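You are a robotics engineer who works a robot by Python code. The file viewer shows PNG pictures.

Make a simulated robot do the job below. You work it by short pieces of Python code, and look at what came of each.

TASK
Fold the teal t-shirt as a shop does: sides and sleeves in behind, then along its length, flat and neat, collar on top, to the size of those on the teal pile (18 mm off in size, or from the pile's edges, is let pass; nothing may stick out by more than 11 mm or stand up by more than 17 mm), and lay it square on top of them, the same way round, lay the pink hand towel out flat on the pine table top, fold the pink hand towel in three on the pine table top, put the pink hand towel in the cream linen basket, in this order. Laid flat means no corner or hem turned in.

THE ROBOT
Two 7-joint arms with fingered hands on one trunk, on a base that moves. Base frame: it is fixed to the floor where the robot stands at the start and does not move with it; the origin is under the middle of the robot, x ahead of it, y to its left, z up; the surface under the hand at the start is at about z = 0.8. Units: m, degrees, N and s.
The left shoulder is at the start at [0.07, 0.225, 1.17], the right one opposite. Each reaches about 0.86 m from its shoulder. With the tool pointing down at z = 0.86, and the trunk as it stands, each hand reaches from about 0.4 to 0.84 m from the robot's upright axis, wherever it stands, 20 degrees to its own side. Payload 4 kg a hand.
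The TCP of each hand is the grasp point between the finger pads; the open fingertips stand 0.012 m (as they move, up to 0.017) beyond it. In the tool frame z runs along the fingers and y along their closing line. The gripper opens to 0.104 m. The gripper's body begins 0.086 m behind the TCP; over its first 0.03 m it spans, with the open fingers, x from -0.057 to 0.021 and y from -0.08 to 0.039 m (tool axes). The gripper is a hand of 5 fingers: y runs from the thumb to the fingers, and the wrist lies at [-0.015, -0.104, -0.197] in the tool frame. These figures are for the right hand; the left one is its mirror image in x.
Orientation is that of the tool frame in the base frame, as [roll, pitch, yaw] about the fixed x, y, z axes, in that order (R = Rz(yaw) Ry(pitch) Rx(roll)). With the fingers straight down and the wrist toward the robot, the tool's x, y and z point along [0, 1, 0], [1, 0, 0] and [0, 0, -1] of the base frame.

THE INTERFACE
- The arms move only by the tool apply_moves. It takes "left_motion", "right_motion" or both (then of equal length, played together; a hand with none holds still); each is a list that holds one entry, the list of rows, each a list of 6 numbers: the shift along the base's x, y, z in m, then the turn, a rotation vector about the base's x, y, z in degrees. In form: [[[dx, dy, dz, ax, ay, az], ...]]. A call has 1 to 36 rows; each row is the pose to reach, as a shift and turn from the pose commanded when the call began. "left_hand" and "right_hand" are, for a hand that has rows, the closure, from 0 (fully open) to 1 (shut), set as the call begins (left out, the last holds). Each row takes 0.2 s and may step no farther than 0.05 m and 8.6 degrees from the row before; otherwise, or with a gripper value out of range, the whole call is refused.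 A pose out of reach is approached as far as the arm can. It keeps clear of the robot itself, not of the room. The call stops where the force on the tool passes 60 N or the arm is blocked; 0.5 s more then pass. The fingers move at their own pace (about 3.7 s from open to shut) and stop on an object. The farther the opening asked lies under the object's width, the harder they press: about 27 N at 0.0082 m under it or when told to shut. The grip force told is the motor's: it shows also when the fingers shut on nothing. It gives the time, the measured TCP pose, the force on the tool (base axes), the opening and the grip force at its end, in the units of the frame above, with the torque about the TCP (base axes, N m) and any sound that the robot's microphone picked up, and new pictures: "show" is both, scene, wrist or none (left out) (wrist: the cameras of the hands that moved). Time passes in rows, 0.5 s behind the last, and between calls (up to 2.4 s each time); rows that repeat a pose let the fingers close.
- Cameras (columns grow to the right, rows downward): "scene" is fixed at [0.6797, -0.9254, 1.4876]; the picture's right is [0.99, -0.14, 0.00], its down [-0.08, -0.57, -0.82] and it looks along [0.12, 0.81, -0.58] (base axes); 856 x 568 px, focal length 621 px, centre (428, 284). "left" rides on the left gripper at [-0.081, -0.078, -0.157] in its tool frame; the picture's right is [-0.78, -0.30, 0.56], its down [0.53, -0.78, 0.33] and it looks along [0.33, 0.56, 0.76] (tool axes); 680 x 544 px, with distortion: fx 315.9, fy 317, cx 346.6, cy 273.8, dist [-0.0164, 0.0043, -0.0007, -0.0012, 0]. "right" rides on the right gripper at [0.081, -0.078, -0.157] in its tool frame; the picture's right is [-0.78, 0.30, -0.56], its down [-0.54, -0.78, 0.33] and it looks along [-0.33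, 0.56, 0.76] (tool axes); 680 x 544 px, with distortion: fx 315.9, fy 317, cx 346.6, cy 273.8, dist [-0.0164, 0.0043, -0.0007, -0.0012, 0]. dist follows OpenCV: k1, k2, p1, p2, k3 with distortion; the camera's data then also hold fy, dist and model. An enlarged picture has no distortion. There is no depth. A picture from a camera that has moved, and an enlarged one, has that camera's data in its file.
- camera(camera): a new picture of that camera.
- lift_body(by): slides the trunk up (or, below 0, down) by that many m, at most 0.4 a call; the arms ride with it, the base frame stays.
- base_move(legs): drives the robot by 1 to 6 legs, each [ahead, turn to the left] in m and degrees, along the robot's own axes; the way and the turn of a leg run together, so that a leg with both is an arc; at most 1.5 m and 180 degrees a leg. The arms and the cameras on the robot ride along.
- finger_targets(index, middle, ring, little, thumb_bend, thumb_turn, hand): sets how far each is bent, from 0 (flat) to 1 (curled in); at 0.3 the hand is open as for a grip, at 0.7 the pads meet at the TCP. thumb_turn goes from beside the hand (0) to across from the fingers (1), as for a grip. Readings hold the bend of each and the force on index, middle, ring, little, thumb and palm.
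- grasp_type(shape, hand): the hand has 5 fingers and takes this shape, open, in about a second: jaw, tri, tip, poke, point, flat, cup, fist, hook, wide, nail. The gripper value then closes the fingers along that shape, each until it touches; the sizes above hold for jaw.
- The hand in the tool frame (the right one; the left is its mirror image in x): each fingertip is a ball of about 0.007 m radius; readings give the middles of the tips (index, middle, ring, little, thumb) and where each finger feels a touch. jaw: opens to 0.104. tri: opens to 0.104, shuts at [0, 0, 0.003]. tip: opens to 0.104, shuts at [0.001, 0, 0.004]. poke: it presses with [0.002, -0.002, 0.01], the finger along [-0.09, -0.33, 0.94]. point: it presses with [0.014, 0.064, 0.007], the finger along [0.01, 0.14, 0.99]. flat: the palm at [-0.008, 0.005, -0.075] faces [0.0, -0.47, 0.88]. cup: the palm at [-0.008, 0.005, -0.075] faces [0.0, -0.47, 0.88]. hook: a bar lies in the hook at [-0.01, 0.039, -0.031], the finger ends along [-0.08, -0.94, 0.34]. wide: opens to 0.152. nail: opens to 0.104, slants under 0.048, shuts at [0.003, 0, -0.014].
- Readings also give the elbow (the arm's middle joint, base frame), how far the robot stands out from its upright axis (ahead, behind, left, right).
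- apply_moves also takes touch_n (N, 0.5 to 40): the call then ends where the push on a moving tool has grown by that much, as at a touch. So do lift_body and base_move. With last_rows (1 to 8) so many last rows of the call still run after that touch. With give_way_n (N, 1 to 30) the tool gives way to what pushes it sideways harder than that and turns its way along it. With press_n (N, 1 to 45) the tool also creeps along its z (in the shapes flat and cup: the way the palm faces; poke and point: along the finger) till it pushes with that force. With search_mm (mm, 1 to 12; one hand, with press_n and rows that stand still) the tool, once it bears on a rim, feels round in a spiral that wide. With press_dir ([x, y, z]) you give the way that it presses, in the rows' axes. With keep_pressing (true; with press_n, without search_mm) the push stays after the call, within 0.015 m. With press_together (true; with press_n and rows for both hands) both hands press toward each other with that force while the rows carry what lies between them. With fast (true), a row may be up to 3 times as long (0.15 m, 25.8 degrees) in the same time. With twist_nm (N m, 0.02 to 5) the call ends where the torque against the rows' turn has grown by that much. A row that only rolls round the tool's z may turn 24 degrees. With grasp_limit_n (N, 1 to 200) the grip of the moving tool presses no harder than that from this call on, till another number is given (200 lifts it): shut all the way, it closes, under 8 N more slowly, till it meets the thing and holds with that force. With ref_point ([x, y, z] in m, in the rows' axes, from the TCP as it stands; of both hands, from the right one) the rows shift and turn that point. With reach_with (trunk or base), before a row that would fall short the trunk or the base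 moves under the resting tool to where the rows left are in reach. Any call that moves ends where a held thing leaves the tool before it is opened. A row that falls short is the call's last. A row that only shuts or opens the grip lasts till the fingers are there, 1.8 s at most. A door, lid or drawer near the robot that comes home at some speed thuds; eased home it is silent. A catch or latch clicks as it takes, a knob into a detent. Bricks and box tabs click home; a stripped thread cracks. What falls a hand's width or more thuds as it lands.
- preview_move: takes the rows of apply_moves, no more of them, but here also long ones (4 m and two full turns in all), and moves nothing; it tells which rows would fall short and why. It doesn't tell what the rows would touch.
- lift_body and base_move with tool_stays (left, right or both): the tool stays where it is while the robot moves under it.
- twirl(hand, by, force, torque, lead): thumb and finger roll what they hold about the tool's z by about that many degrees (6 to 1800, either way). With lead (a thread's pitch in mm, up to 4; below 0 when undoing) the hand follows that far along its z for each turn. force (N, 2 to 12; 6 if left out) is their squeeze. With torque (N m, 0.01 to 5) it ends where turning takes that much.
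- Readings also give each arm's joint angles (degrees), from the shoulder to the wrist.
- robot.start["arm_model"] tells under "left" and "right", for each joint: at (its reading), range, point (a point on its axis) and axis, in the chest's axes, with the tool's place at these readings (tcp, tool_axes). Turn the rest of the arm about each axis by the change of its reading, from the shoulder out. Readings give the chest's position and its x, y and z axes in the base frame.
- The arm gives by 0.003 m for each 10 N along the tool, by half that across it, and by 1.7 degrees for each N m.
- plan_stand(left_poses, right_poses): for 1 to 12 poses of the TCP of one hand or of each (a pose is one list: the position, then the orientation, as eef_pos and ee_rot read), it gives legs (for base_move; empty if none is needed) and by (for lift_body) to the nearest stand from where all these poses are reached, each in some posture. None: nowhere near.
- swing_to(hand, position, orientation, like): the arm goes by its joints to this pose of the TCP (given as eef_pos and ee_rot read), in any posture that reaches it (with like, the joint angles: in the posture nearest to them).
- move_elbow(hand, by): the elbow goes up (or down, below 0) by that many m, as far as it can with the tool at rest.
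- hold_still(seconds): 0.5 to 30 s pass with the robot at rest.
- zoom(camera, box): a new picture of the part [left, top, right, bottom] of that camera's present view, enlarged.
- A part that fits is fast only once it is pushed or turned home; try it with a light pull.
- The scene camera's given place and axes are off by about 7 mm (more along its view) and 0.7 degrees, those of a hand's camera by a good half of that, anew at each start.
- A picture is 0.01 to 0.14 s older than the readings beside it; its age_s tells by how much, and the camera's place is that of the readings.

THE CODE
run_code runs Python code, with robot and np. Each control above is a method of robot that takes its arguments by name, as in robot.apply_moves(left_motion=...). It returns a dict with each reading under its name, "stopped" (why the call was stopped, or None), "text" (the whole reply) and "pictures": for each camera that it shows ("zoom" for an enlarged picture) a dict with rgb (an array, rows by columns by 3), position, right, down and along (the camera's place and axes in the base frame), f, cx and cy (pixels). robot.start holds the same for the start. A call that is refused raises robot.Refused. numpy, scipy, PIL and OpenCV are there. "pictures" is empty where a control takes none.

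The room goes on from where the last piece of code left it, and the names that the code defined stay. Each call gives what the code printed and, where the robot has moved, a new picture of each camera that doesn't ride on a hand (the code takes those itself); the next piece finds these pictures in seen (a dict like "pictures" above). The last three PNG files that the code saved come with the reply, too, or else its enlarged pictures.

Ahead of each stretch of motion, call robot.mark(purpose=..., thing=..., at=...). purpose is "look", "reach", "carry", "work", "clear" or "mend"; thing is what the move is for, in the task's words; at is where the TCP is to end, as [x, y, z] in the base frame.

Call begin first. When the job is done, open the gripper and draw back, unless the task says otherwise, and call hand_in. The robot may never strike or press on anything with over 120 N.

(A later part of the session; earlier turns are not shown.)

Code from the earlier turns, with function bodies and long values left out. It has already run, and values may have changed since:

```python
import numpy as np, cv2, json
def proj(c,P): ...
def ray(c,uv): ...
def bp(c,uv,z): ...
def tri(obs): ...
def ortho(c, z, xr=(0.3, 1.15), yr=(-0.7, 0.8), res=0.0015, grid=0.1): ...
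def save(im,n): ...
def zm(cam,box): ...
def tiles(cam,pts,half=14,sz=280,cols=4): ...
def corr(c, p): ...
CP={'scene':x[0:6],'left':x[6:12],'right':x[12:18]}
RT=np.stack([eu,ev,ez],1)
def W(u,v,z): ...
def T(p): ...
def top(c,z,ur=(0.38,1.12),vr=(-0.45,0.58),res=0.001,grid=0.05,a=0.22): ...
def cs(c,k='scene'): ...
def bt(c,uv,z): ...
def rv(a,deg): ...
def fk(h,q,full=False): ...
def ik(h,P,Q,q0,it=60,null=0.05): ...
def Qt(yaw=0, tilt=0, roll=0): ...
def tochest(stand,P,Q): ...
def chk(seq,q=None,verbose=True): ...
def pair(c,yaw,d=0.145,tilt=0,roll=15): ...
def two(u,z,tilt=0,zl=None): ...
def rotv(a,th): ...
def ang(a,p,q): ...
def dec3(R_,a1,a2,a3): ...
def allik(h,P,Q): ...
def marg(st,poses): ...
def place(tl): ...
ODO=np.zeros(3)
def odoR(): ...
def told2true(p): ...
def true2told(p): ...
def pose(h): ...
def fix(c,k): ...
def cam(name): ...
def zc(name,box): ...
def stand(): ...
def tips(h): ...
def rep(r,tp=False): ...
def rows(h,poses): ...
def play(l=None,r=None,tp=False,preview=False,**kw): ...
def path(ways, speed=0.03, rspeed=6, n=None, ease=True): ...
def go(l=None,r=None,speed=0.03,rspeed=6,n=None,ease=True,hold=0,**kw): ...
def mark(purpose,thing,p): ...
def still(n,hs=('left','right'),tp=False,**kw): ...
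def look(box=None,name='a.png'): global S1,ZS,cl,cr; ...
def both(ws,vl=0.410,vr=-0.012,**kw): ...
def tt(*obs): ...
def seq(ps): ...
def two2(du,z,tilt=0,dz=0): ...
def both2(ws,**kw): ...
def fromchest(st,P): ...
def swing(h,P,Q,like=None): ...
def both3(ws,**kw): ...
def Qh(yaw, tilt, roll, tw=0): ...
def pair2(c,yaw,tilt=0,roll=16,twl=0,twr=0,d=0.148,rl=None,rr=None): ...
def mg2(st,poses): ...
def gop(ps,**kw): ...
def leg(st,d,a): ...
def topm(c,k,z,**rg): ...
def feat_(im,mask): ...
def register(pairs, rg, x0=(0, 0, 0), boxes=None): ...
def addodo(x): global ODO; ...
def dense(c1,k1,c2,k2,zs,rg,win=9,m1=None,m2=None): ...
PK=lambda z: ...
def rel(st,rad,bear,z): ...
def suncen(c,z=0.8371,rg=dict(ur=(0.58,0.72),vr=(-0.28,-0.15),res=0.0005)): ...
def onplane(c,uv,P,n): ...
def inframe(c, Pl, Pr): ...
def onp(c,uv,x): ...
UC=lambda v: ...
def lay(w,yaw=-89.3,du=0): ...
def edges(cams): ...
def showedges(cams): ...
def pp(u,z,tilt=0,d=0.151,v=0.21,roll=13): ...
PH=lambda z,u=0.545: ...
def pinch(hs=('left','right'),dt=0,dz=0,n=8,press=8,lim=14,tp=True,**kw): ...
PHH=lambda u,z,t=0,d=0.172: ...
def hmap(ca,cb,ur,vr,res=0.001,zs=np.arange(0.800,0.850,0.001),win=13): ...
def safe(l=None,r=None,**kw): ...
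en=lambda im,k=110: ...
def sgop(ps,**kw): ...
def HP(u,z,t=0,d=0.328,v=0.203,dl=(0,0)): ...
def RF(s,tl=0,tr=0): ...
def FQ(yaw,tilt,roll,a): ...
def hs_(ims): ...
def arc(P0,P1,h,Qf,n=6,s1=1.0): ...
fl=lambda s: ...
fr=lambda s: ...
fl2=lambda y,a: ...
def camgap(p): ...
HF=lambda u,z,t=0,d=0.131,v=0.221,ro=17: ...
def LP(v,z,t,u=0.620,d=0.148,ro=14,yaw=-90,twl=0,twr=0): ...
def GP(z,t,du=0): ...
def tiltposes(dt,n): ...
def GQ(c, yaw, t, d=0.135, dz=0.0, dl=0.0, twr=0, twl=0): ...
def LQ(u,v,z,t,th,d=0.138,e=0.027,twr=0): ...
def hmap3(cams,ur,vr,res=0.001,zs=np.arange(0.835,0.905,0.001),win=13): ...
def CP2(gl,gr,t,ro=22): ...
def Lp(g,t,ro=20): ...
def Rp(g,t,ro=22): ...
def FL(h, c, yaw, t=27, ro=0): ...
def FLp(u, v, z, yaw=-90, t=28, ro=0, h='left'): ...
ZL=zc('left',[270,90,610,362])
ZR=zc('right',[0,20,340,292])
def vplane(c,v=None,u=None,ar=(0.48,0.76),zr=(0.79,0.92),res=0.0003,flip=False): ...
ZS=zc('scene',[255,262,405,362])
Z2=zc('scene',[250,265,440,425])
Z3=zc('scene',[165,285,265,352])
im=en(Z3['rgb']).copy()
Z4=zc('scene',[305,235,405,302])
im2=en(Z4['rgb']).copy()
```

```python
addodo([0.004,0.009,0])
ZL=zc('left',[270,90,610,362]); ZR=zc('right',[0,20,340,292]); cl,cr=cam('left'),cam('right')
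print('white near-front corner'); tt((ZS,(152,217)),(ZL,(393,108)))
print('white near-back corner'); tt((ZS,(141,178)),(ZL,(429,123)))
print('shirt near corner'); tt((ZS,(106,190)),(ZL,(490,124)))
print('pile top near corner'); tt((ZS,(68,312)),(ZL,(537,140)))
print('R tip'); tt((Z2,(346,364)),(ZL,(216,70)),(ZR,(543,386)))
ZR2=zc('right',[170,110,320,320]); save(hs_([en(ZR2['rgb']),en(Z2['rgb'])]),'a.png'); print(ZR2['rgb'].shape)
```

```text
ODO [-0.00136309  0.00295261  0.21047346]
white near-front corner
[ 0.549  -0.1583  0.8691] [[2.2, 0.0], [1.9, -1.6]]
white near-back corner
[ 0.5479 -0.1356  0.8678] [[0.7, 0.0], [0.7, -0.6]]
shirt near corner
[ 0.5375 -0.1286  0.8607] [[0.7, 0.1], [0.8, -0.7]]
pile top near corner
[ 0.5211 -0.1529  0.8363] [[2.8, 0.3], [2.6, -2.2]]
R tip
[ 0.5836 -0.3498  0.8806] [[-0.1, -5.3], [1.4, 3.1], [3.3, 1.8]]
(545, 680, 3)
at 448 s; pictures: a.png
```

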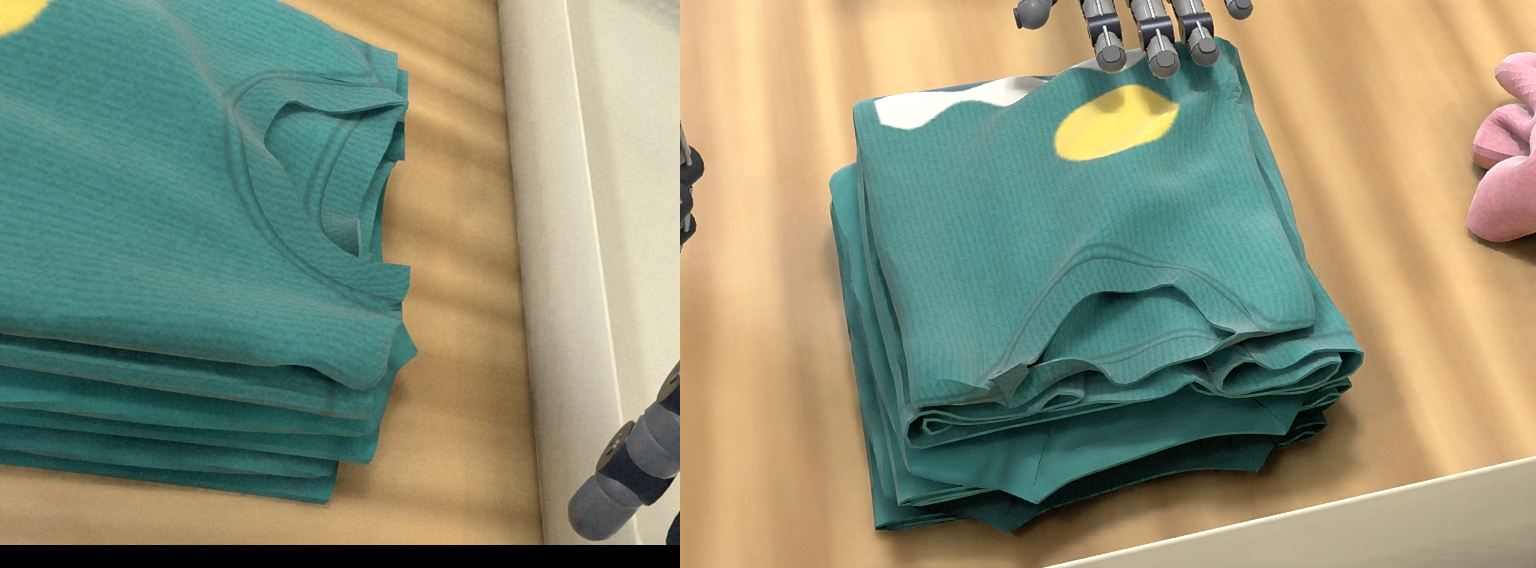

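```python
for n,a,b in (('pile tip',(357,502),(416,352)),('pile shoulder',(228,470),(378,420)),('pile hem',(218,503),(372,462)),('bottom corner',(196,529),(329,503)),('hem near',(228,430),(368,412)),('shoulder near',(232,405),(372,385)),('R tip',(346,364),(409,266)),('L tip',(556,333),(407,102)),('L hem',(682,352),(396,53)),('L shoulder',(633,322),(365,45)),('collar front kink',(494,284),(290,103)),('collar front mid',(415,295),(265,150)),('ridge at seam',(415,245),(226,115)),('back collar kink',(395,360),(360,218))):
    print(n,end=' '); tt((Z2,a),(ZR2,b))
```

```text
pile tip [ 0.5802 -0.3752  0.8275] [[3.2, -2.9], [0.6, 3.8]]
pile shoulder [ 0.535  -0.3534  0.8402] [[8.4, -6.6], [1.8, 10.6]]
pile hem [ 0.5266 -0.3567  0.8248] [[3.3, -2.4], [0.6, 3.9]]
bottom corner [ 0.516  -0.3473  0.8032] [[2.7, -1.8], [0.5, 3.1]]
hem near [ 0.535  -0.3445  0.8514] [[2.2, -1.8], [0.5, 2.9]]
shoulder near [ 0.5391 -0.3417  0.8626] [[4.3, -3.6], [1.0, 6.0]]
R tip [ 0.5845 -0.3494  0.8786] [[2.4, -2.6], [0.5, 3.7]]
L tip [ 0.6708 -0.3513  0.8749] [[2.9, -4.5], [0.7, 5.5]]
L hem [ 0.7234 -0.3556  0.854 ] [[2.5, -4.3], [0.6, 4.8]]
L shoulder [ 0.7079 -0.3379  0.8617] [[4.2, -7.5], [1.3, 8.9]]
collar front kink [ 0.6544 -0.3058  0.8674] [[1.8, -2.8], [0.7, 3.9]]
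collar front mid [ 0.6234 -0.299   0.8669] [[6.2, -8.8], [2.5, 12.8]]
ridge at seam [ 0.626  -0.2821  0.8779] [[2.6, -3.9], [1.2, 6.1]]
back collar kink [ 0.6077 -0.3357  0.8654] [[6.5, -7.9], [1.8, 10.9]]
at 448 s; pictures: none, as the robot has not moved
```

```python
def FLp(u,v,z,yaw=-90,t=28,ro=0,h='left'):
    Q=Qt(yaw,t,ro); s=1 if h=='left' else -1
    return (np.array([u,v,z+0.007])-Q@np.array([0.011*s,0.1055,-0.02]),Q)
mark('work','teal t-shirt: slide it square and pat it flat',FLp(0.632,-0.315,0.855)[0])
safe(l=[FLp(0.655,-0.25,0.905,t=26),FLp(0.634,-0.305,0.900,t=25),FLp(0.632,-0.312,0.880,t=25)],speed=0.03)
P,Q=pose('left')
play(l=[(P+[0,0,-0.004*i],Q) for i in range(1,11)],touch_n=5,tp=True)
look([250,200,460,425]); save(en(ZS['rgb']),'b.png')
```

```text
t 449.5 stopped None stand [  0.208   0.05  -53.57    1.201]
  l [ 0.6211 -0.2254  0.8237] y [ 0.   -0.91  0.42] z [ 0.   -0.42 -0.91] F [0.6, -1.0, 1.1] w 0.096 g 0.1 ff [0.0, 0.0, 0.1, 0.0, 0.1, 0.0] q [ -1  50 -29 119  35 -26   8]
  r [ 0.4439 -0.3508  0.9708] y [ 0.9  -0.42  0.09] z [ 0.08 -0.04 -1.  ] F [0.0, 0.4, 0.6] w 0.0157 g 0.1 ff [0.1, 0.1, 0.0, 0.0, 0.1, 0.0] q [ 102   38 -112  129   44  -58   80]
  > left joints allow a turn about the tool's z of: [20.0, -70.0]
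t 452.1 stopped stopped in row 10 (left hand): the force on the tool changed by as much as was asked; the commanded pose now lies on the row's line, as far along as the tool got stand [  0.208   0.05  -53.57    1.201]
  l [ 0.6211 -0.225   0.7945] y [-0.   -0.9   0.43] z [ 0.   -0.43 -0.9 ] F [1.7, -1.2, 3.0] w 0.096 g 0.0 ff [0.0, 0.0, 0.0, 0.0, 0.0, 0.1] q [ -1  49 -31 114  35 -22   5]
    tips [[0.6093, -0.3018, 0.8581], [0.6319, -0.3118, 0.8577], [0.6533, -0.3045, 0.8631], [0.6759, -0.2782, 0.8607], [0.5814, -0.2561, 0.8605]]
  r [ 0.4438 -0.3506  0.9707] y [ 0.9  -0.42  0.09] z [ 0.08 -0.04 -1.  ] F [-0.3, 0.2, -0.1] w 0.0157 g 0.0 ff [0.0, 0.0, 0.1, 0.0, 0.0, 0.0] q [ 102   38 -112  129   44  -58   80]
    tips [[0.4569, -0.357, 0.9689], [0.4335, -0.3546, 1.0165], [0.4222, -0.3686, 1.0251], [0.4162, -0.3776, 1.0321], [0.4302, -0.3445, 0.9659]]
  > left joints allow a turn about the tool's z of: [10.0, -60.0]
  > stopped in row 10 (left hand): the force on the tool changed by as much as was asked; the commanded pose now lies on the row's line, as far along as the tool got
at 452 s; pictures: scene, a.png, b.png
```

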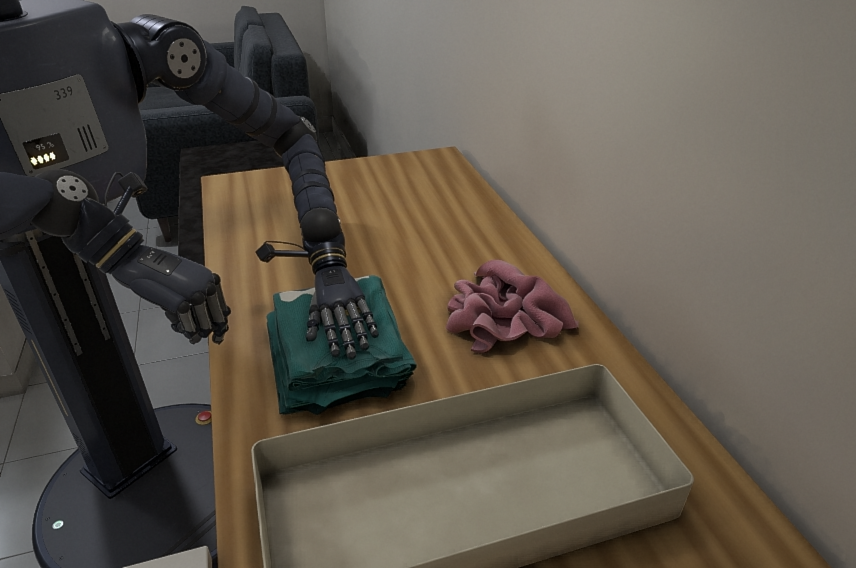

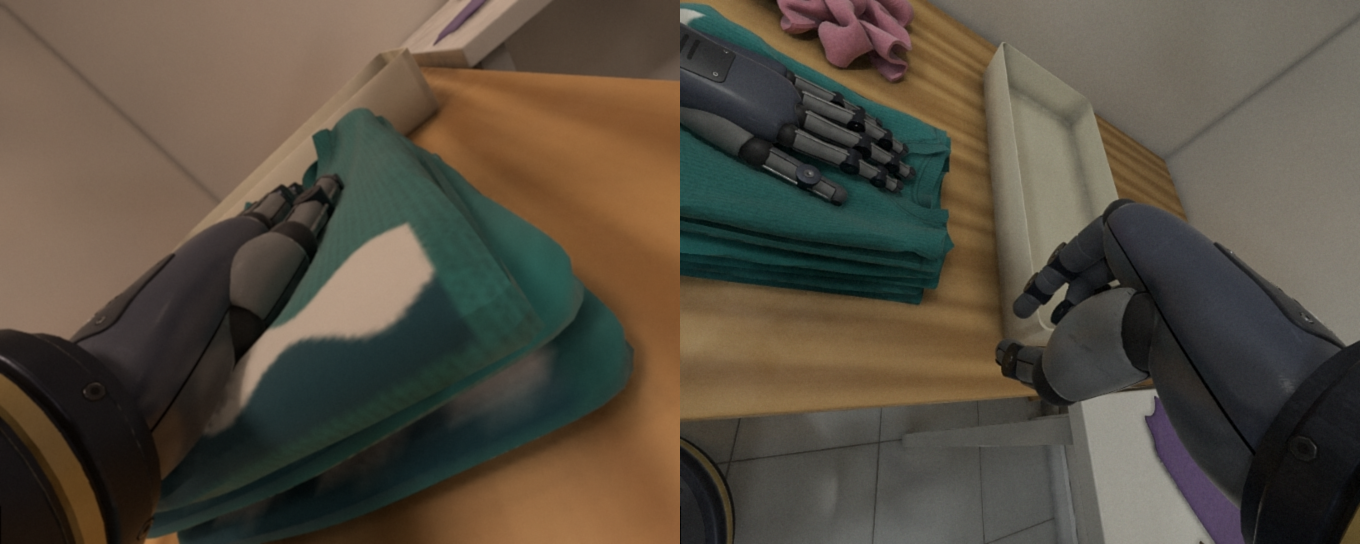

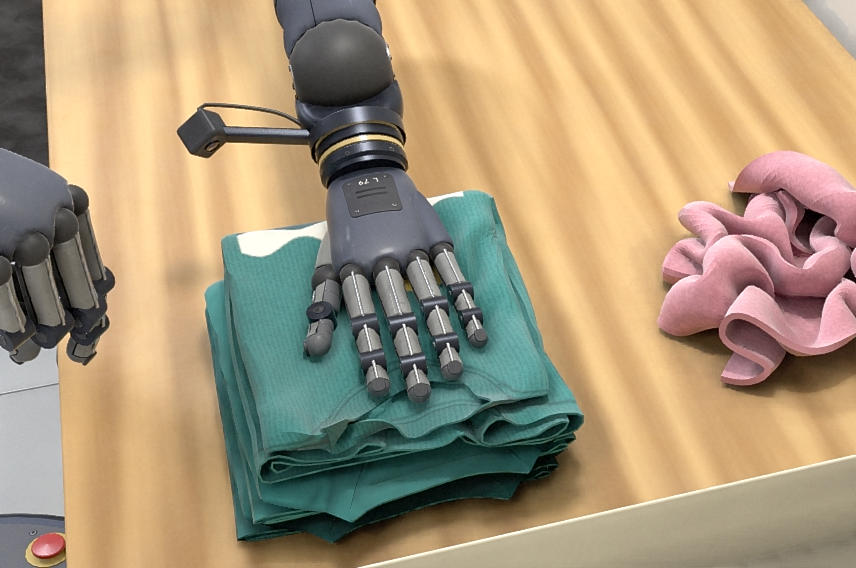

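```python
P,Q=pose('left')
play(l=[(P,Q)]*2+[(P+np.array([-0.005,-0.018,0])*i/7,Q) for i in range(1,8)],press_n=6,tp=True)
look([250,265,440,425]); ZR2=zc('right',[0,20,340,292]); save(hs_([en(ZR2['rgb']),en(ZS['rgb'])]),'b.png')
```

```text
t 454.5 stopped None stand [  0.208   0.05  -53.57    1.201]
  l [ 0.6162 -0.2413  0.7929] y [-0.   -0.9   0.43] z [-0.   -0.43 -0.9 ] F [2.3, 2.9, 5.4] w 0.0 g 0.1 ff [0.1, 0.1, 0.0, 0.0, 0.1, 0.1] q [  1  46 -33 112  34 -23   5]
    tips [[0.6038, -0.318, 0.8585], [0.6271, -0.3278, 0.8565], [0.6479, -0.3183, 0.857], [0.671, -0.2942, 0.8593], [0.5752, -0.2711, 0.8592]]
  r [ 0.4438 -0.3501  0.9711] y [ 0.9  -0.42  0.09] z [ 0.08 -0.04 -1.  ] F [-0.2, 0.2, -0.1] w 0.0157 g 0.0 ff [0.0, 0.1, 0.0, 0.0, 0.1, 0.0] q [ 102   38 -112  129   44  -58   80]
    tips [[0.4569, -0.3565, 0.9693], [0.4335, -0.3541, 1.0169], [0.4222, -0.3681, 1.0255], [0.4162, -0.3771, 1.0325], [0.4302, -0.344, 0.9663]]
  > left joints allow a turn about the tool's z of: [20.0, -60.0]
at 455 s; pictures: scene, a.png, b.png
```

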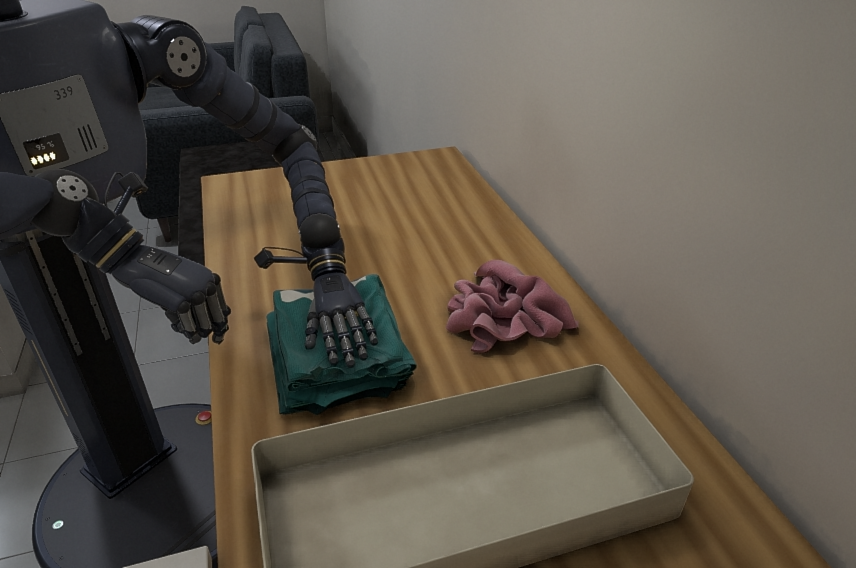

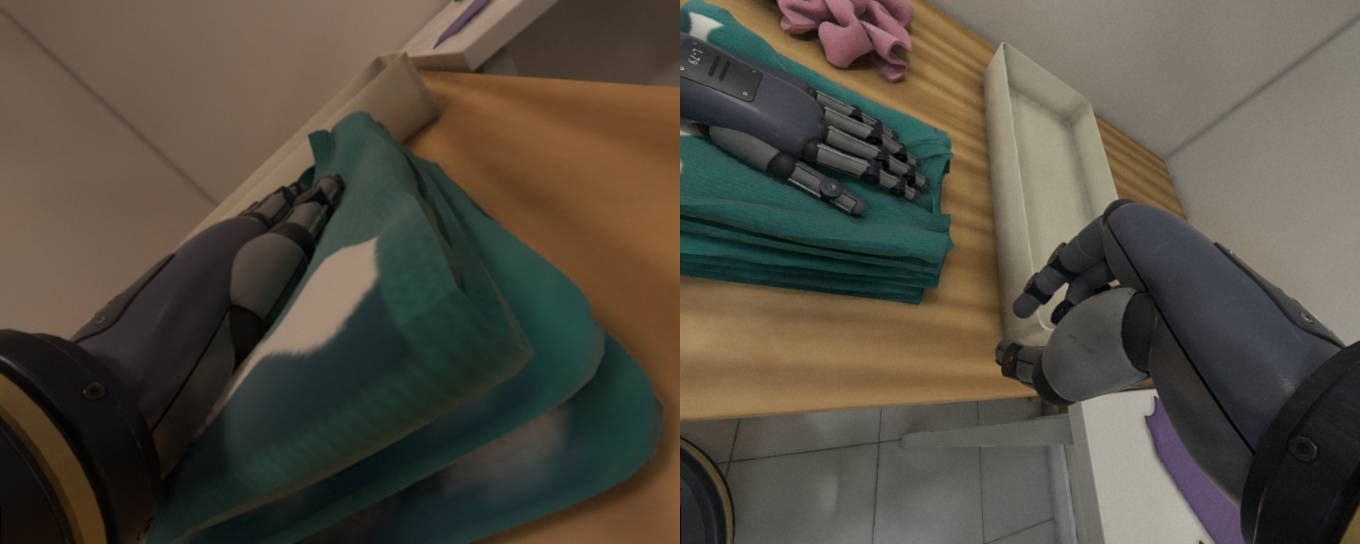

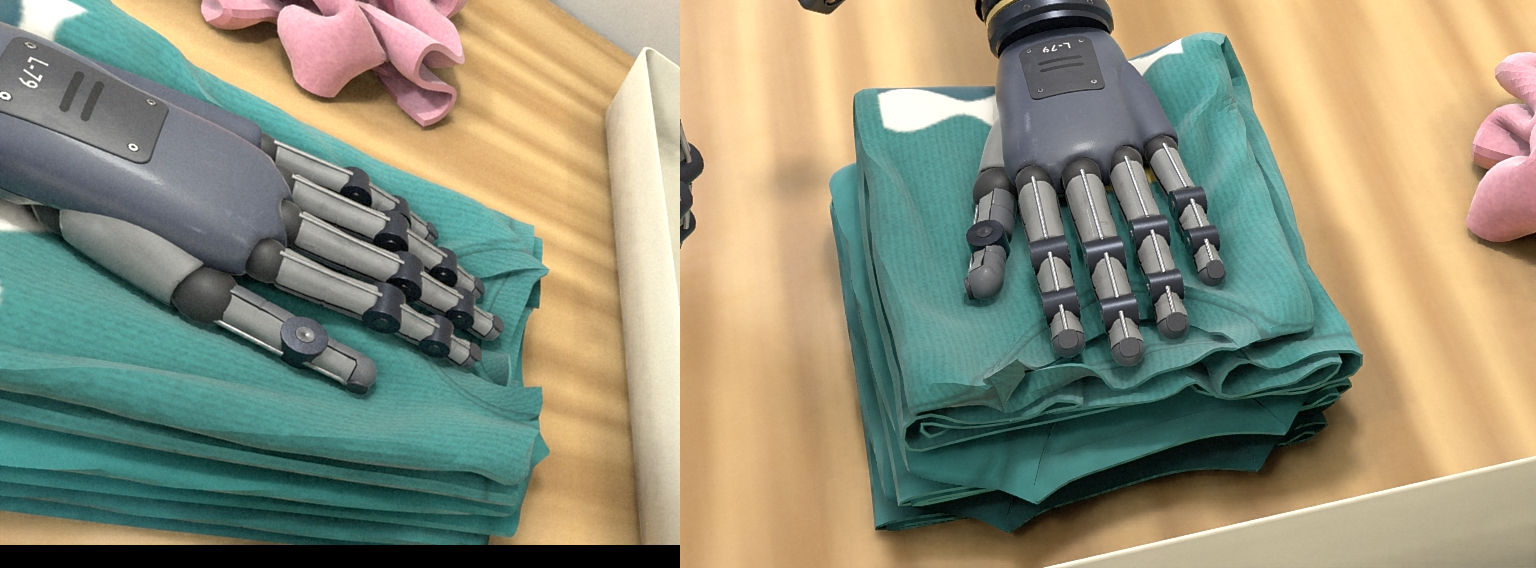

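```python
P,Q=pose('left')
mark('clear','teal t-shirt',FLp(0.73,-0.13,0.92)[0])
wl=[(P+[0,0,0.02],Q),(P+[0.01,0.02,0.05],Q),FLp(0.69,-0.21,0.93,t=24),FLp(0.735,-0.12,0.925,t=22)]
R0=pose('right')
wr=[(R0[0]+[0.003,0,0],R0[1]),(R0[0]+[0.02,0.003,0],Qt(-35,3,-3)),(np.array([0.51,-0.34,0.96]),Qt(-65,0,-10)),Rp((0.565,-0.335,0.94),-3,ro=16)]
safe(l=wl,r=wr,speed=0.03,right_hand=0.66)
look([250,265,440,425]); ZL=zc('left',[300,60,680,364]); ZR=zc('right',[90,190,370,414]); save(hs_([en(ZL['rgb']),en(ZR['rgb'])]),'c.png'); save(en(ZS['rgb']),'b.png')
```

```text
t 459.2 stopped None stand [  0.208   0.05  -53.57    1.202]
  l [ 0.7246 -0.0308  0.8719] y [ 0.   -0.93  0.37] z [ 0.   -0.37 -0.93] F [-1.3, -1.4, 1.2] w 0.096 g 0.1 ff [0.0, 0.0, 0.0, 0.0, 0.0, 0.0] q [-39  42  34 119  95 -51 -53]
  r [ 0.5645 -0.3364  0.943 ] y [ 0.   -1.   -0.05] z [ 0.27  0.05 -0.96] F [-0.8, 0.8, -0.7] w 0.0358 g 0.0 ff [0.0, 0.1, 0.1, 0.1, 0.0, 0.1] q [  89    7 -101  100   52  -92  138]
  > left joints allow a turn about the tool's z of: [170.0, -140.0]
  > right joints allow a turn about the tool's z of: [60.0, -270.0]
at 459 s; pictures: scene, a.png, c.png, b.png
```

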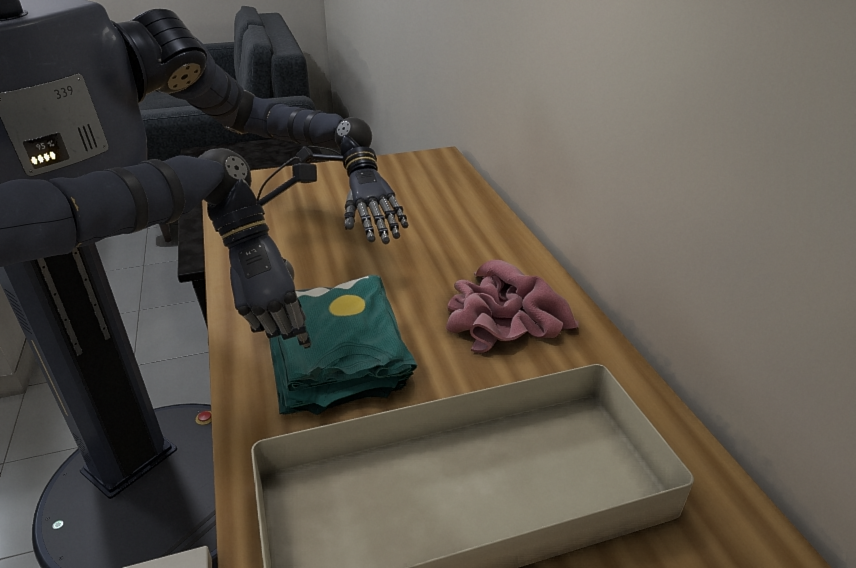

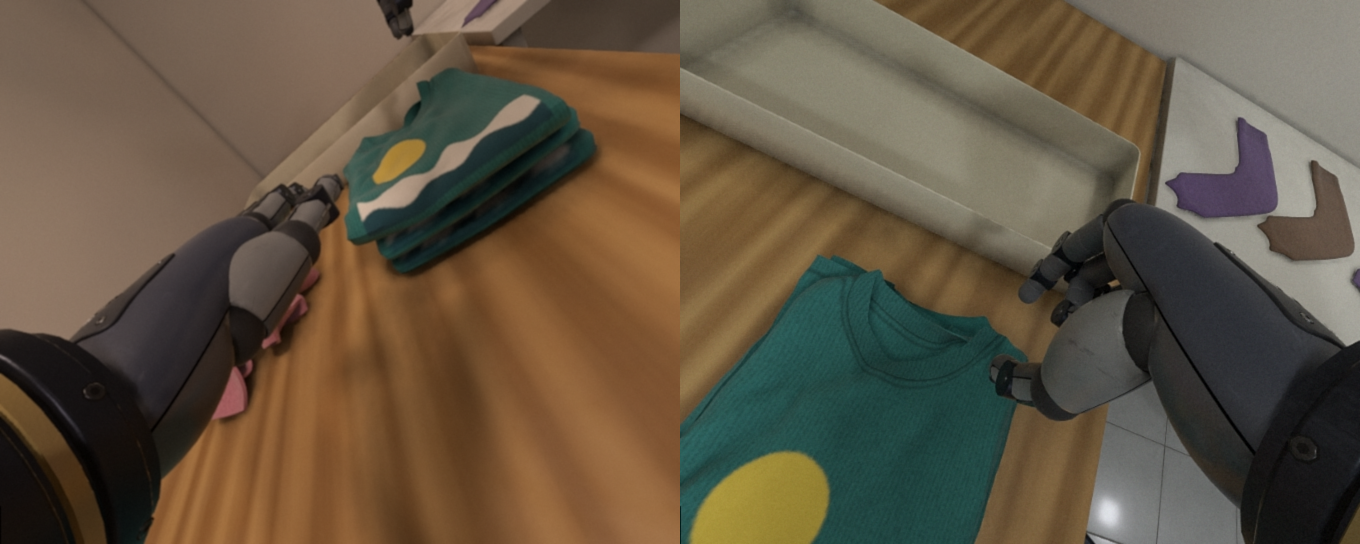

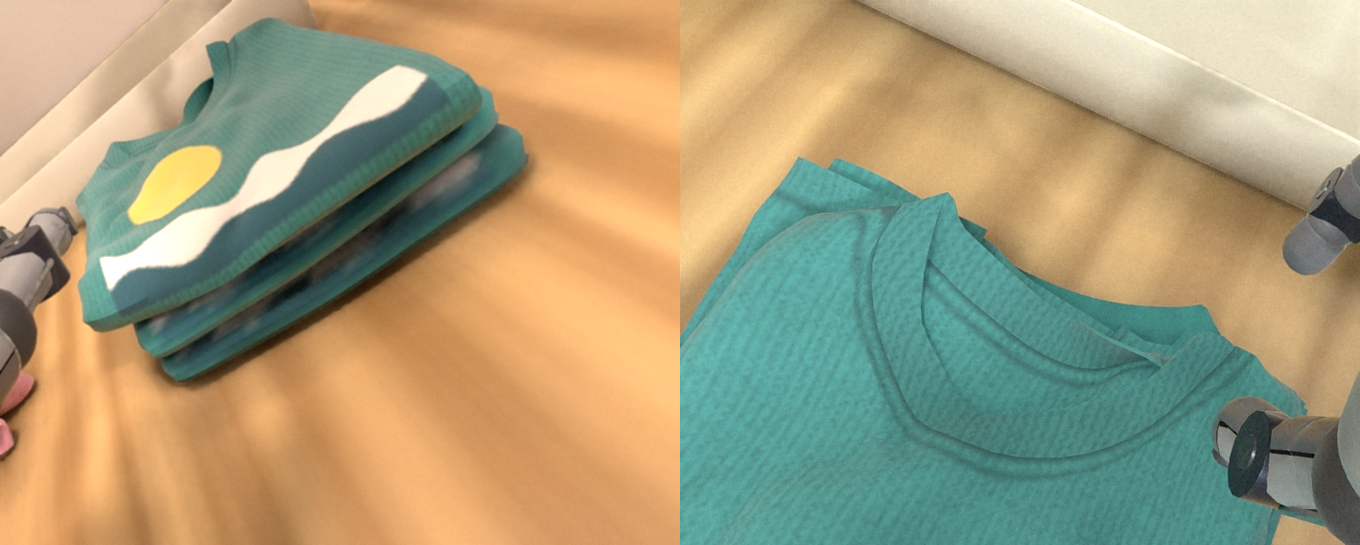

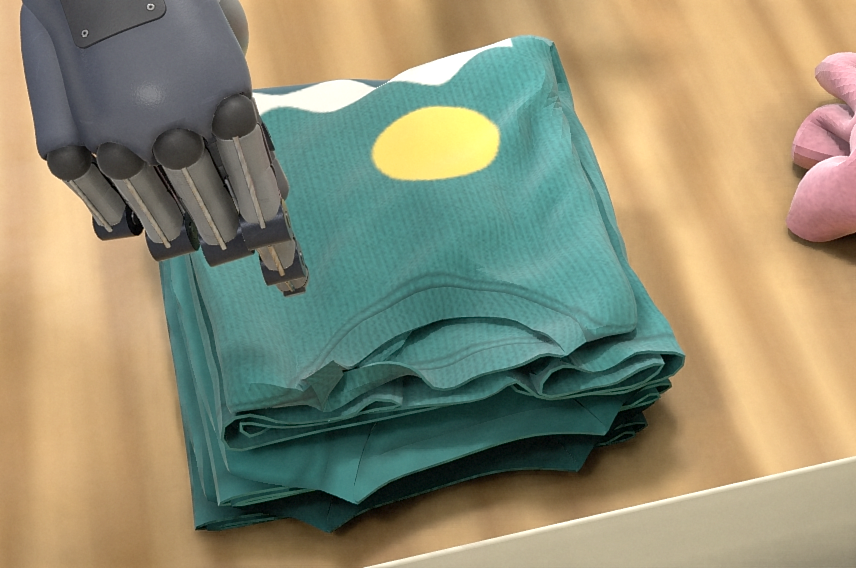

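```python
print('white far-front'); tt((ZS,(513,47)),(ZL,(100,257)))
print('far corner'); tt((ZS,(553,44)),(ZL,(79,288)))
print('R tip'); tt((ZS,(341,367)),(ZL,(207,45)),(ZR,(515,335)))
print('L tip'); tt((ZS,(566,355)),(ZL,(111,143)),(ZR,(268,194)))
print('L hem corner'); tt((ZS,(684,355)),(ZR,(120,157)))
print('L shoulder'); tt((ZS,(635,330)),(ZR,(115,225)))
print('sun top'); tt((ZS,(435,180)),(ZL,(180,147)))
save(vplane(ZL,v=-0.135,flip=True),'a.png')
```

```text
white far-front
[ 0.6977 -0.1592  0.8841] [[0.7, -0.4], [0.7, -0.3]]
far corner
[ 0.717  -0.1563  0.8794] [[-1.3, 0.8], [-1.4, 0.4]]
R tip
[ 0.5814 -0.3503  0.8803] [[-0.4, -5.7], [0.9, 4.0], [5.9, -4.7]]
L tip
[ 0.6728 -0.3618  0.8709] [[4.4, -3.4], [1.8, 0.1], [3.8, -0.2]]
L hem corner
[ 0.7238 -0.3585  0.8535] [[3.4, -2.2], [5.4, 2.5]]
L shoulder
[ 0.7097 -0.3371  0.8539] [[6.1, -3.8], [10.0, 4.3]]
sun top
[ 0.639  -0.2396  0.8755] [[-7.1, 1.7], [-4.9, 3.1]]
at 459 s; pictures: a.png
```

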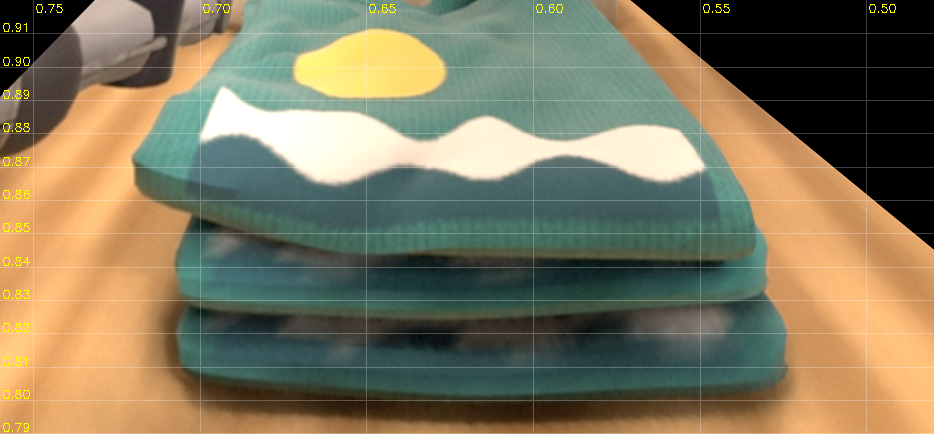

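```python
pl=FLp(0.686,-0.331,0.862,t=8); pr=Rp((0.556,-0.318,0.870),0,ro=14)
print(mg2(stand(),{'left':pl,'right':pr}),camgap({'left':pl,'right':pr}))
mark('work','teal t-shirt: slide the shoulders forward',pr[0])
safe(l=[FLp(0.715,-0.22,0.925,t=14),FLp(0.69,-0.322,0.905,t=8),pl],r=[Rp((0.562,-0.328,0.93),-2,ro=15),Rp((0.557,-0.319,0.90),0,ro=14),pr],speed=0.03,right_hand=0.82,tp=True)
look([250,265,440,425]); save(en(ZS['rgb']),'b.png')
```

```text
[32, 25] 0.1279601701044538
t 461.8 stopped None stand [  0.208   0.05  -53.57    1.201]
  l [ 0.6748 -0.2298  0.8337] y [ 0.   -0.99  0.14] z [-0.   -0.14 -0.99] F [1.7, -0.9, 2.3] w 0.096 g 0.1 ff [0.0, 0.0, 0.0, 0.0, 0.0, 0.0] q [ 10  42 -20 112  50 -59  -7]
    tips [[0.6633, -0.3212, 0.871], [0.6861, -0.3316, 0.8678], [0.7069, -0.3226, 0.8711], [0.7299, -0.2992, 0.8801], [0.6354, -0.2784, 0.8883]]
  r [ 0.5558 -0.3175  0.8727] y [ 0. -1.  0.] z [ 0.24 -0.   -0.97] F [-0.5, 0.0, 0.0] w 0.0193 g 8.1 ff [0.0, 0.0, 0.0, 0.0, 0.0, 0.1] q [  83    3 -108   98   45  -92  143]
    tips [[0.5575, -0.3323, 0.8692], [0.5357, -0.3135, 0.9161], [0.5178, -0.3106, 0.9207], [0.5054, -0.3096, 0.9243], [0.5566, -0.3024, 0.8692]]
  > left joints allow a turn about the tool's z of: [190.0, -90.0]
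  > right joints allow a turn about the tool's z of: [60.0, -310.0]
at 462 s; pictures: scene, a.png, b.png
```

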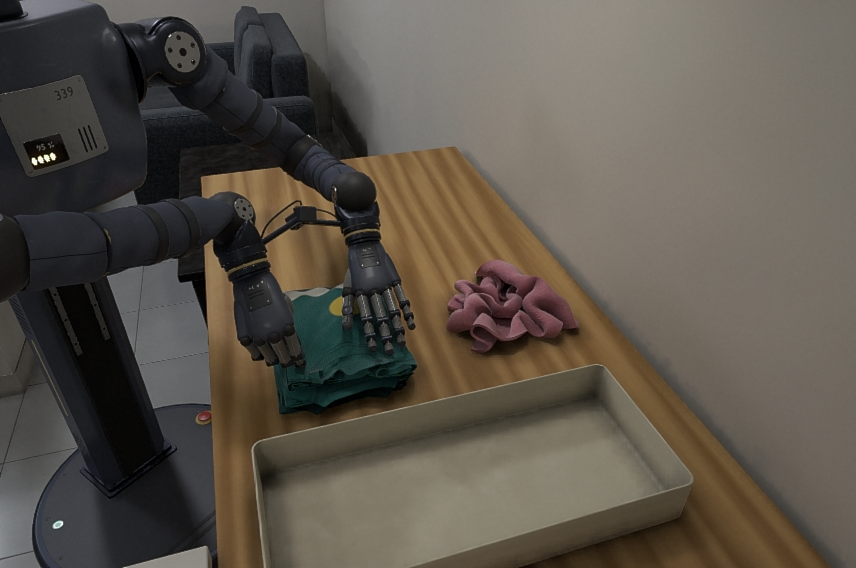

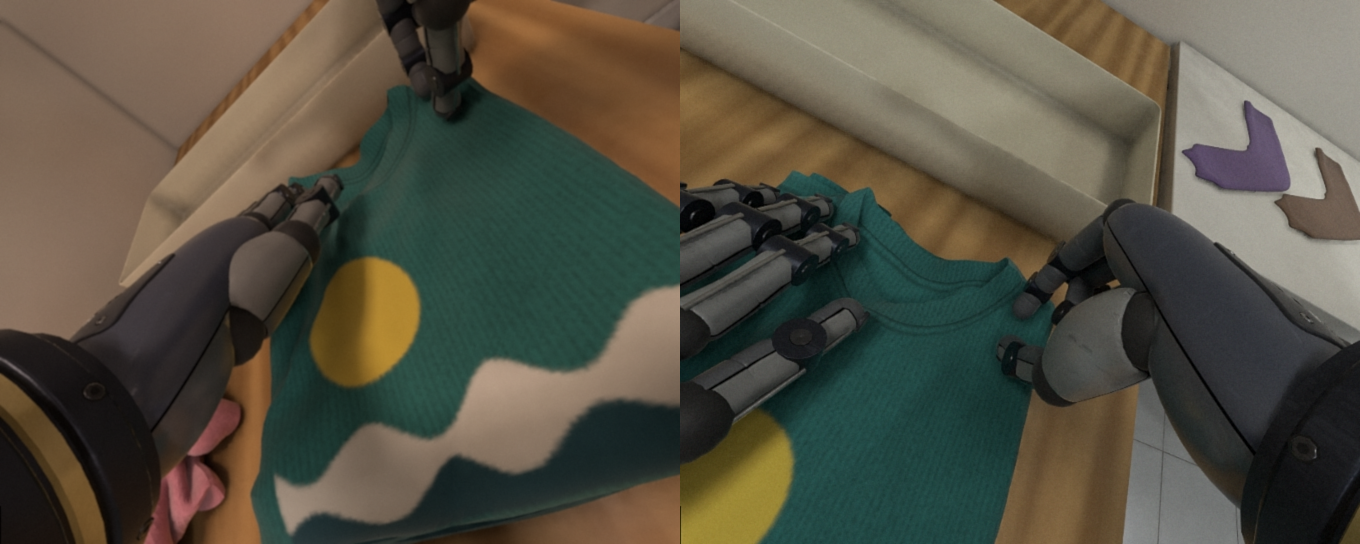

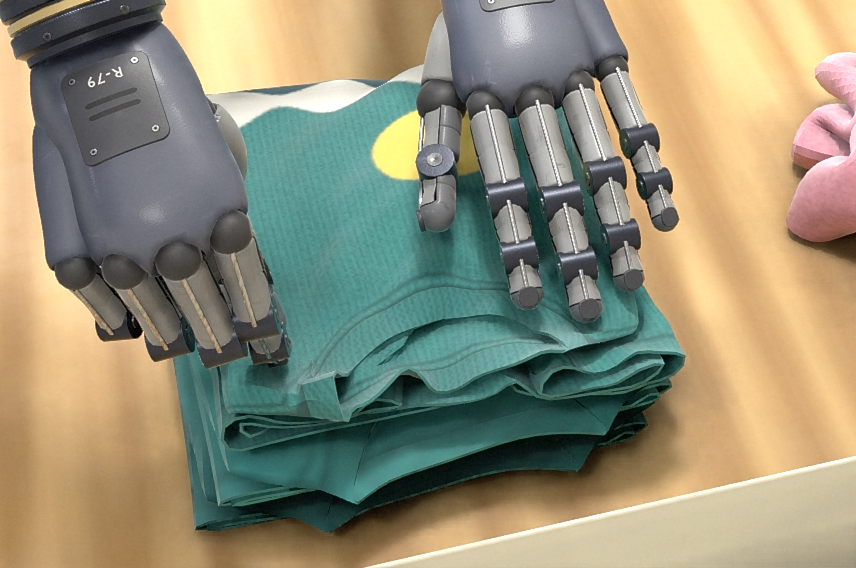

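```python
(Pl,Ql),(Pr,Qr)=pose('left'),pose('right')
dz=[0.004,0.007,0.008,0.008,0.008]
play(l=[(Pl-[0,0,d],Ql) for d in dz],r=[(Pr-[0,0,d],Qr) for d in dz],press_n=5,press_dir=[0,0,-1],tp=True)
(Pl,Ql),(Pr,Qr)=pose('left'),pose('right')
play(l=[(Pl+np.array([0,-0.018,0])*i/8,Ql) for i in range(1,9)],r=[(Pr+np.array([-0.004,-0.018,0])*i/8,Qr) for i in range(1,9)],press_n=5,press_dir=[0,0,-1],tp=True)
look([250,265,440,425]); save(en(ZS['rgb']),'b.png')
```

```text
t 463.6 stopped None stand [  0.208   0.05  -53.57    1.201]
  l [ 0.6744 -0.2293  0.8265] y [ 0.   -0.99  0.14] z [-0.   -0.14 -0.99] F [0.5, -0.8, 3.6] w 0.096 g 0.1 ff [0.1, 0.0, 0.0, 0.0, 0.0, 0.0] q [ 10  41 -20 112  49 -58  -8]
    tips [[0.6629, -0.3208, 0.8638], [0.6857, -0.3311, 0.8606], [0.7065, -0.3221, 0.864], [0.7295, -0.2987, 0.873], [0.635, -0.278, 0.8811]]
  r [ 0.5552 -0.3171  0.8597] y [ 0. -1.  0.] z [ 0.25 -0.   -0.97] F [-1.6, 0.5, 5.4] w 0.0118 g 0.4 ff [0.0, 0.0, 0.1, 0.1, 0.0, 0.1] q [  81    3 -109   97   44  -91  144]
    tips [[0.5578, -0.328, 0.8565], [0.5348, -0.3131, 0.905], [0.5178, -0.3102, 0.9087], [0.5044, -0.3094, 0.9114], [0.5558, -0.3059, 0.8562]]
  > left joints allow a turn about the tool's z of: [190.0, -90.0]
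  > right joints allow a turn about the tool's z of: [60.0, -320.0]
t 465.7 stopped None stand [  0.208   0.05  -53.57    1.201]
  l [ 0.6746 -0.2474  0.8222] y [ 0.   -0.99  0.14] z [-0.   -0.14 -0.99] F [1.2, 0.5, 1.9] w 0.096 g 0.1 ff [0.0, 0.1, 0.0, 0.0, 0.1, 0.0] q [ 13  39 -22 108  48 -58  -8]
    tips [[0.6632, -0.3388, 0.8596], [0.686, -0.3491, 0.8565], [0.7068, -0.3401, 0.8598], [0.7298, -0.3167, 0.8687], [0.6352, -0.296, 0.8769]]
  r [ 0.5519 -0.3332  0.8596] y [ 0. -1. -0.] z [ 0.25  0.   -0.97] F [-1.2, 3.8, 5.0] w 0.0134 g 0.8 ff [0.0, 0.0, 0.0, 0.0, 0.0, 0.0] q [  82    5 -109   97   44  -90  142]
    tips [[0.5546, -0.344, 0.8563], [0.532, -0.3297, 0.9042], [0.5146, -0.3266, 0.9086], [0.5012, -0.3258, 0.9113], [0.5533, -0.3176, 0.8569]]
  > left joints allow a turn about the tool's z of: [190.0, -100.0]
  > right joints allow a turn about the tool's z of: [60.0, -340.0]
at 466 s; pictures: scene, a.png, b.png
```

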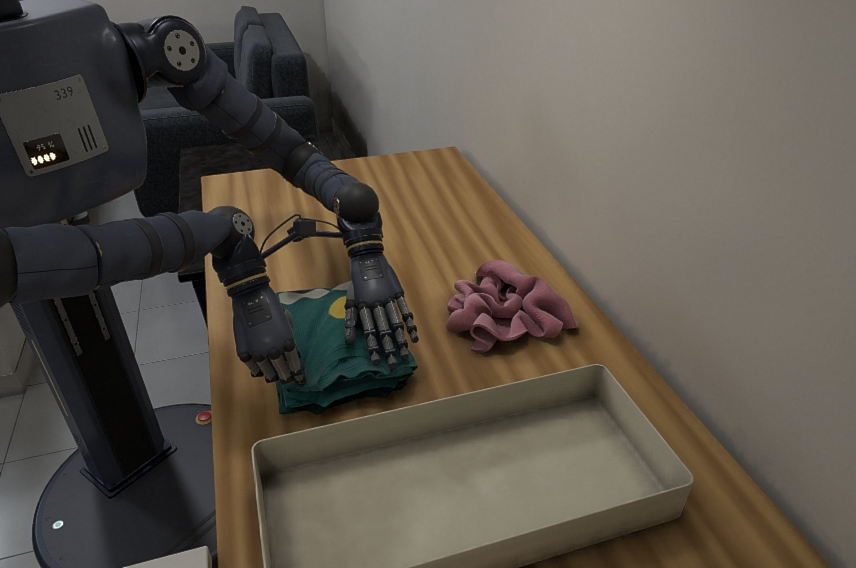

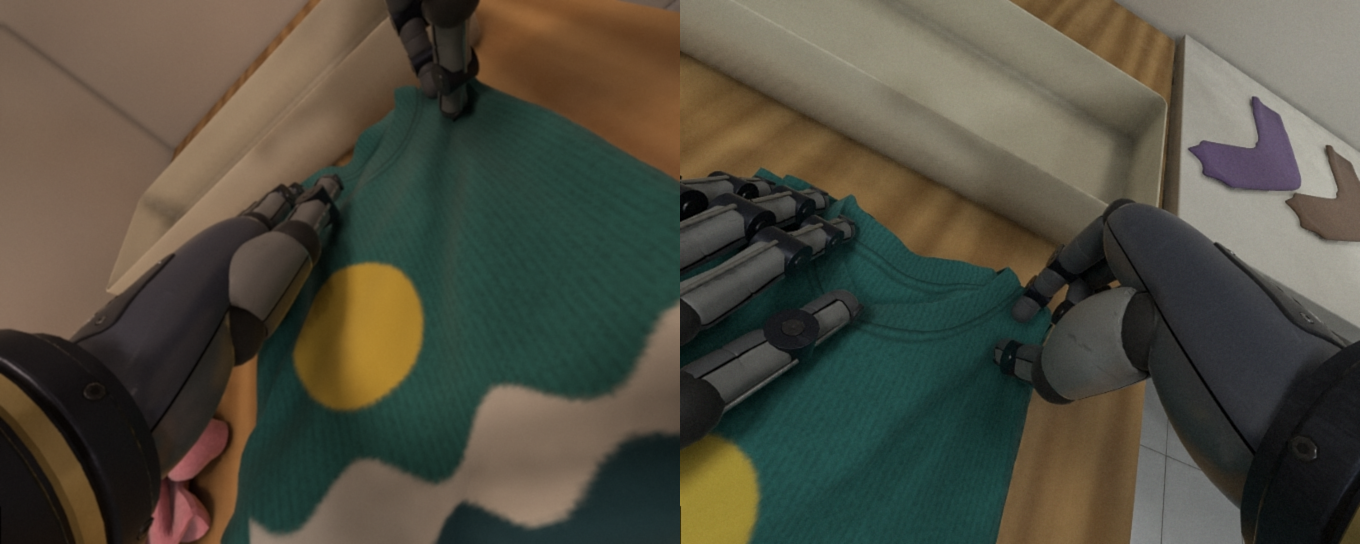

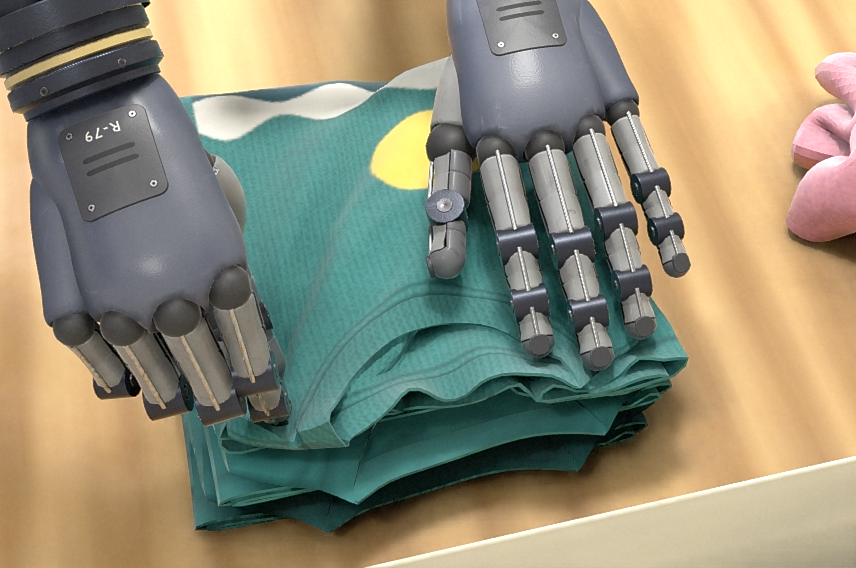

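```python
ZS=zc('scene',[275,335,425,425]); ZR=zc('right',[60,130,380,386]); save(hs_([en(ZS['rgb']),en(ZR['rgb'])]),'a.png')
```

```text
at 466 s; pictures: a.png
```

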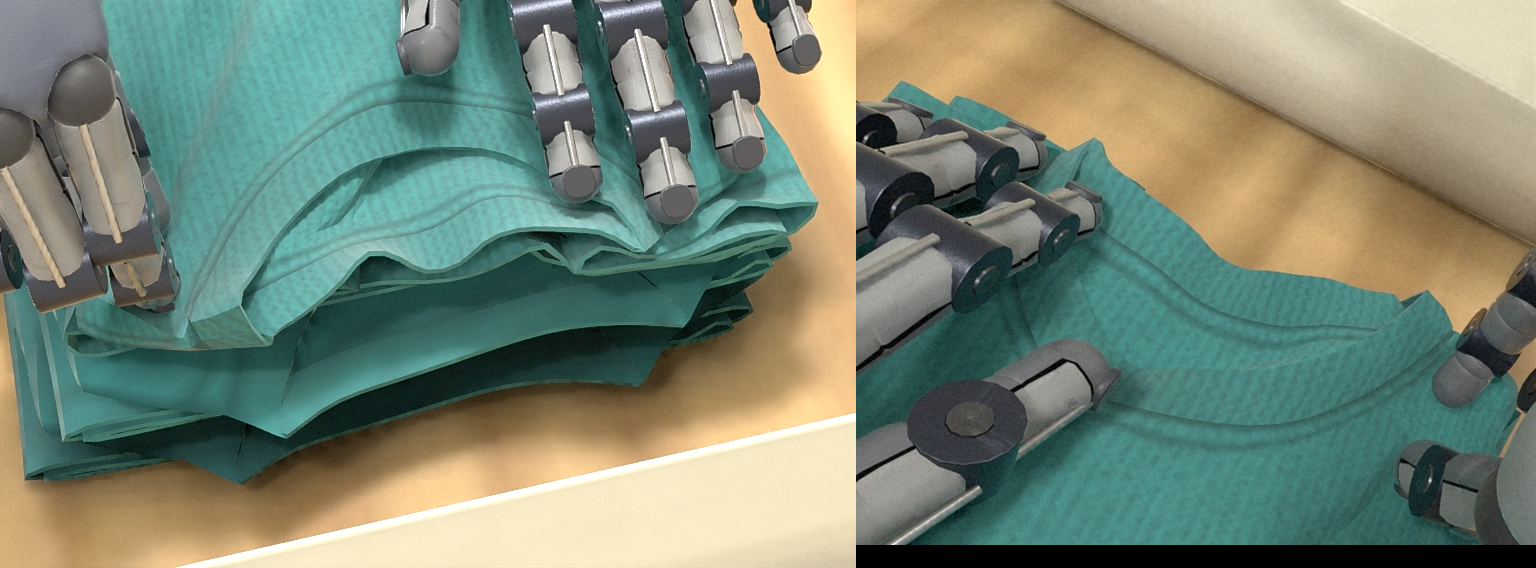

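```python
print('R tip top'); tt((ZS,(241,308)),(ZR,(572,291)))
print('R tip end'); tt((ZS,(271,341)),(ZR,(545,300)))
print('L tip'); tt((ZS,(645,249)),(ZR,(241,139)))
print('L hem'); tt((ZS,(816,205)),(ZR,(47,82)))
print('back collar kink'); tt((ZS,(368,256)),(ZR,(395,270)))
print(bt(ZS,(70,345),0.85),bt(ZS,(190,348),0.855))
```

```text
R tip top
[ 0.5734 -0.3662  0.8634] [[3.1, -0.4], [2.2, 1.3]]
R tip end
[ 0.5793 -0.3669  0.851 ] [[1.6, -0.2], [1.1, 0.6]]
L tip
[ 0.6763 -0.3675  0.8566] [[4.2, -2.8], [4.5, 2.6]]
L hem
[ 0.7251 -0.3592  0.8523] [[6.3, -6.1], [9.9, 5.2]]
back collar kink
[ 0.6144 -0.3496  0.8579] [[27.6, -10.0], [24.0, 12.9]]
[ 0.5309 -0.3523  0.85  ] [ 0.559  -0.3675  0.855 ]
at 466 s; pictures: none, as the robot has not moved
```

```python
safe(l=[FLp(0.686,-0.346,0.862,t=8),FLp(0.686,-0.325,0.866,t=8),FLp(0.686,-0.318,0.852,t=8)],speed=0.012)
Pl,Ql=pose('left')
play(l=[(Pl-[0,0,0.003],Ql)]*3+[(Pl+np.array([0.002*i/6,-0.013*i/6,-0.003]),Ql) for i in range(1,7)],press_n=8,press_dir=[0,0,-1],tp=True)
look([250,265,440,425]); save(en(ZS['rgb']),'b.png')
```

```text
t 468.2 stopped None stand [  0.208   0.05  -53.57    1.201]
  l [ 0.6745 -0.2165  0.8238] y [ 0.   -0.99  0.14] z [-0.   -0.14 -0.99] F [1.8, -0.6, 2.9] w 0.096 g 0.1 ff [0.0, 0.1, 0.0, 0.0, 0.0, 0.0] q [  7  43 -19 113  50 -56  -8]
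  r [ 0.5519 -0.3333  0.8597] y [ 0. -1. -0.] z [ 0.25  0.   -0.97] F [-1.2, 3.5, 4.3] w 0.0134 g 0.4 ff [0.0, 0.0, 0.0, 0.0, 0.0, 0.0] q [  82    5 -109   97   44  -90  142]
  > left joints allow a turn about the tool's z of: [190.0, -120.0]
t 470.6 stopped None stand [  0.208   0.05  -53.57    1.201]
  l [ 0.6773 -0.2299  0.8163] y [-0.   -0.99  0.16] z [ 0.   -0.16 -0.99] F [-0.7, 2.7, 5.2] w 0.0 g 0.2 ff [0.0, 0.0, 0.0, 0.0, 0.0, 0.1] q [  9  41 -20 110  49 -55 -10]
    tips [[0.6659, -0.3223, 0.8581], [0.6872, -0.3319, 0.8524], [0.7088, -0.3219, 0.8561], [0.7318, -0.2984, 0.8647], [0.6372, -0.2772, 0.8717]]
  r [ 0.5515 -0.333   0.8599] y [ 0. -1. -0.] z [ 0.25  0.   -0.97] F [-0.5, 2.7, 3.8] w 0.0132 g 0.5 ff [0.0, 0.0, 0.0, 0.0, 0.0, 0.0] q [  82    5 -109   97   43  -90  142]
    tips [[0.5543, -0.3439, 0.8566], [0.5315, -0.3295, 0.9044], [0.5141, -0.3264, 0.9088], [0.5007, -0.3256, 0.9115], [0.5529, -0.3175, 0.8572]]
  > left joints allow a turn about the tool's z of: [190.0, -110.0]
at 471 s; pictures: scene, a.png, b.png
```

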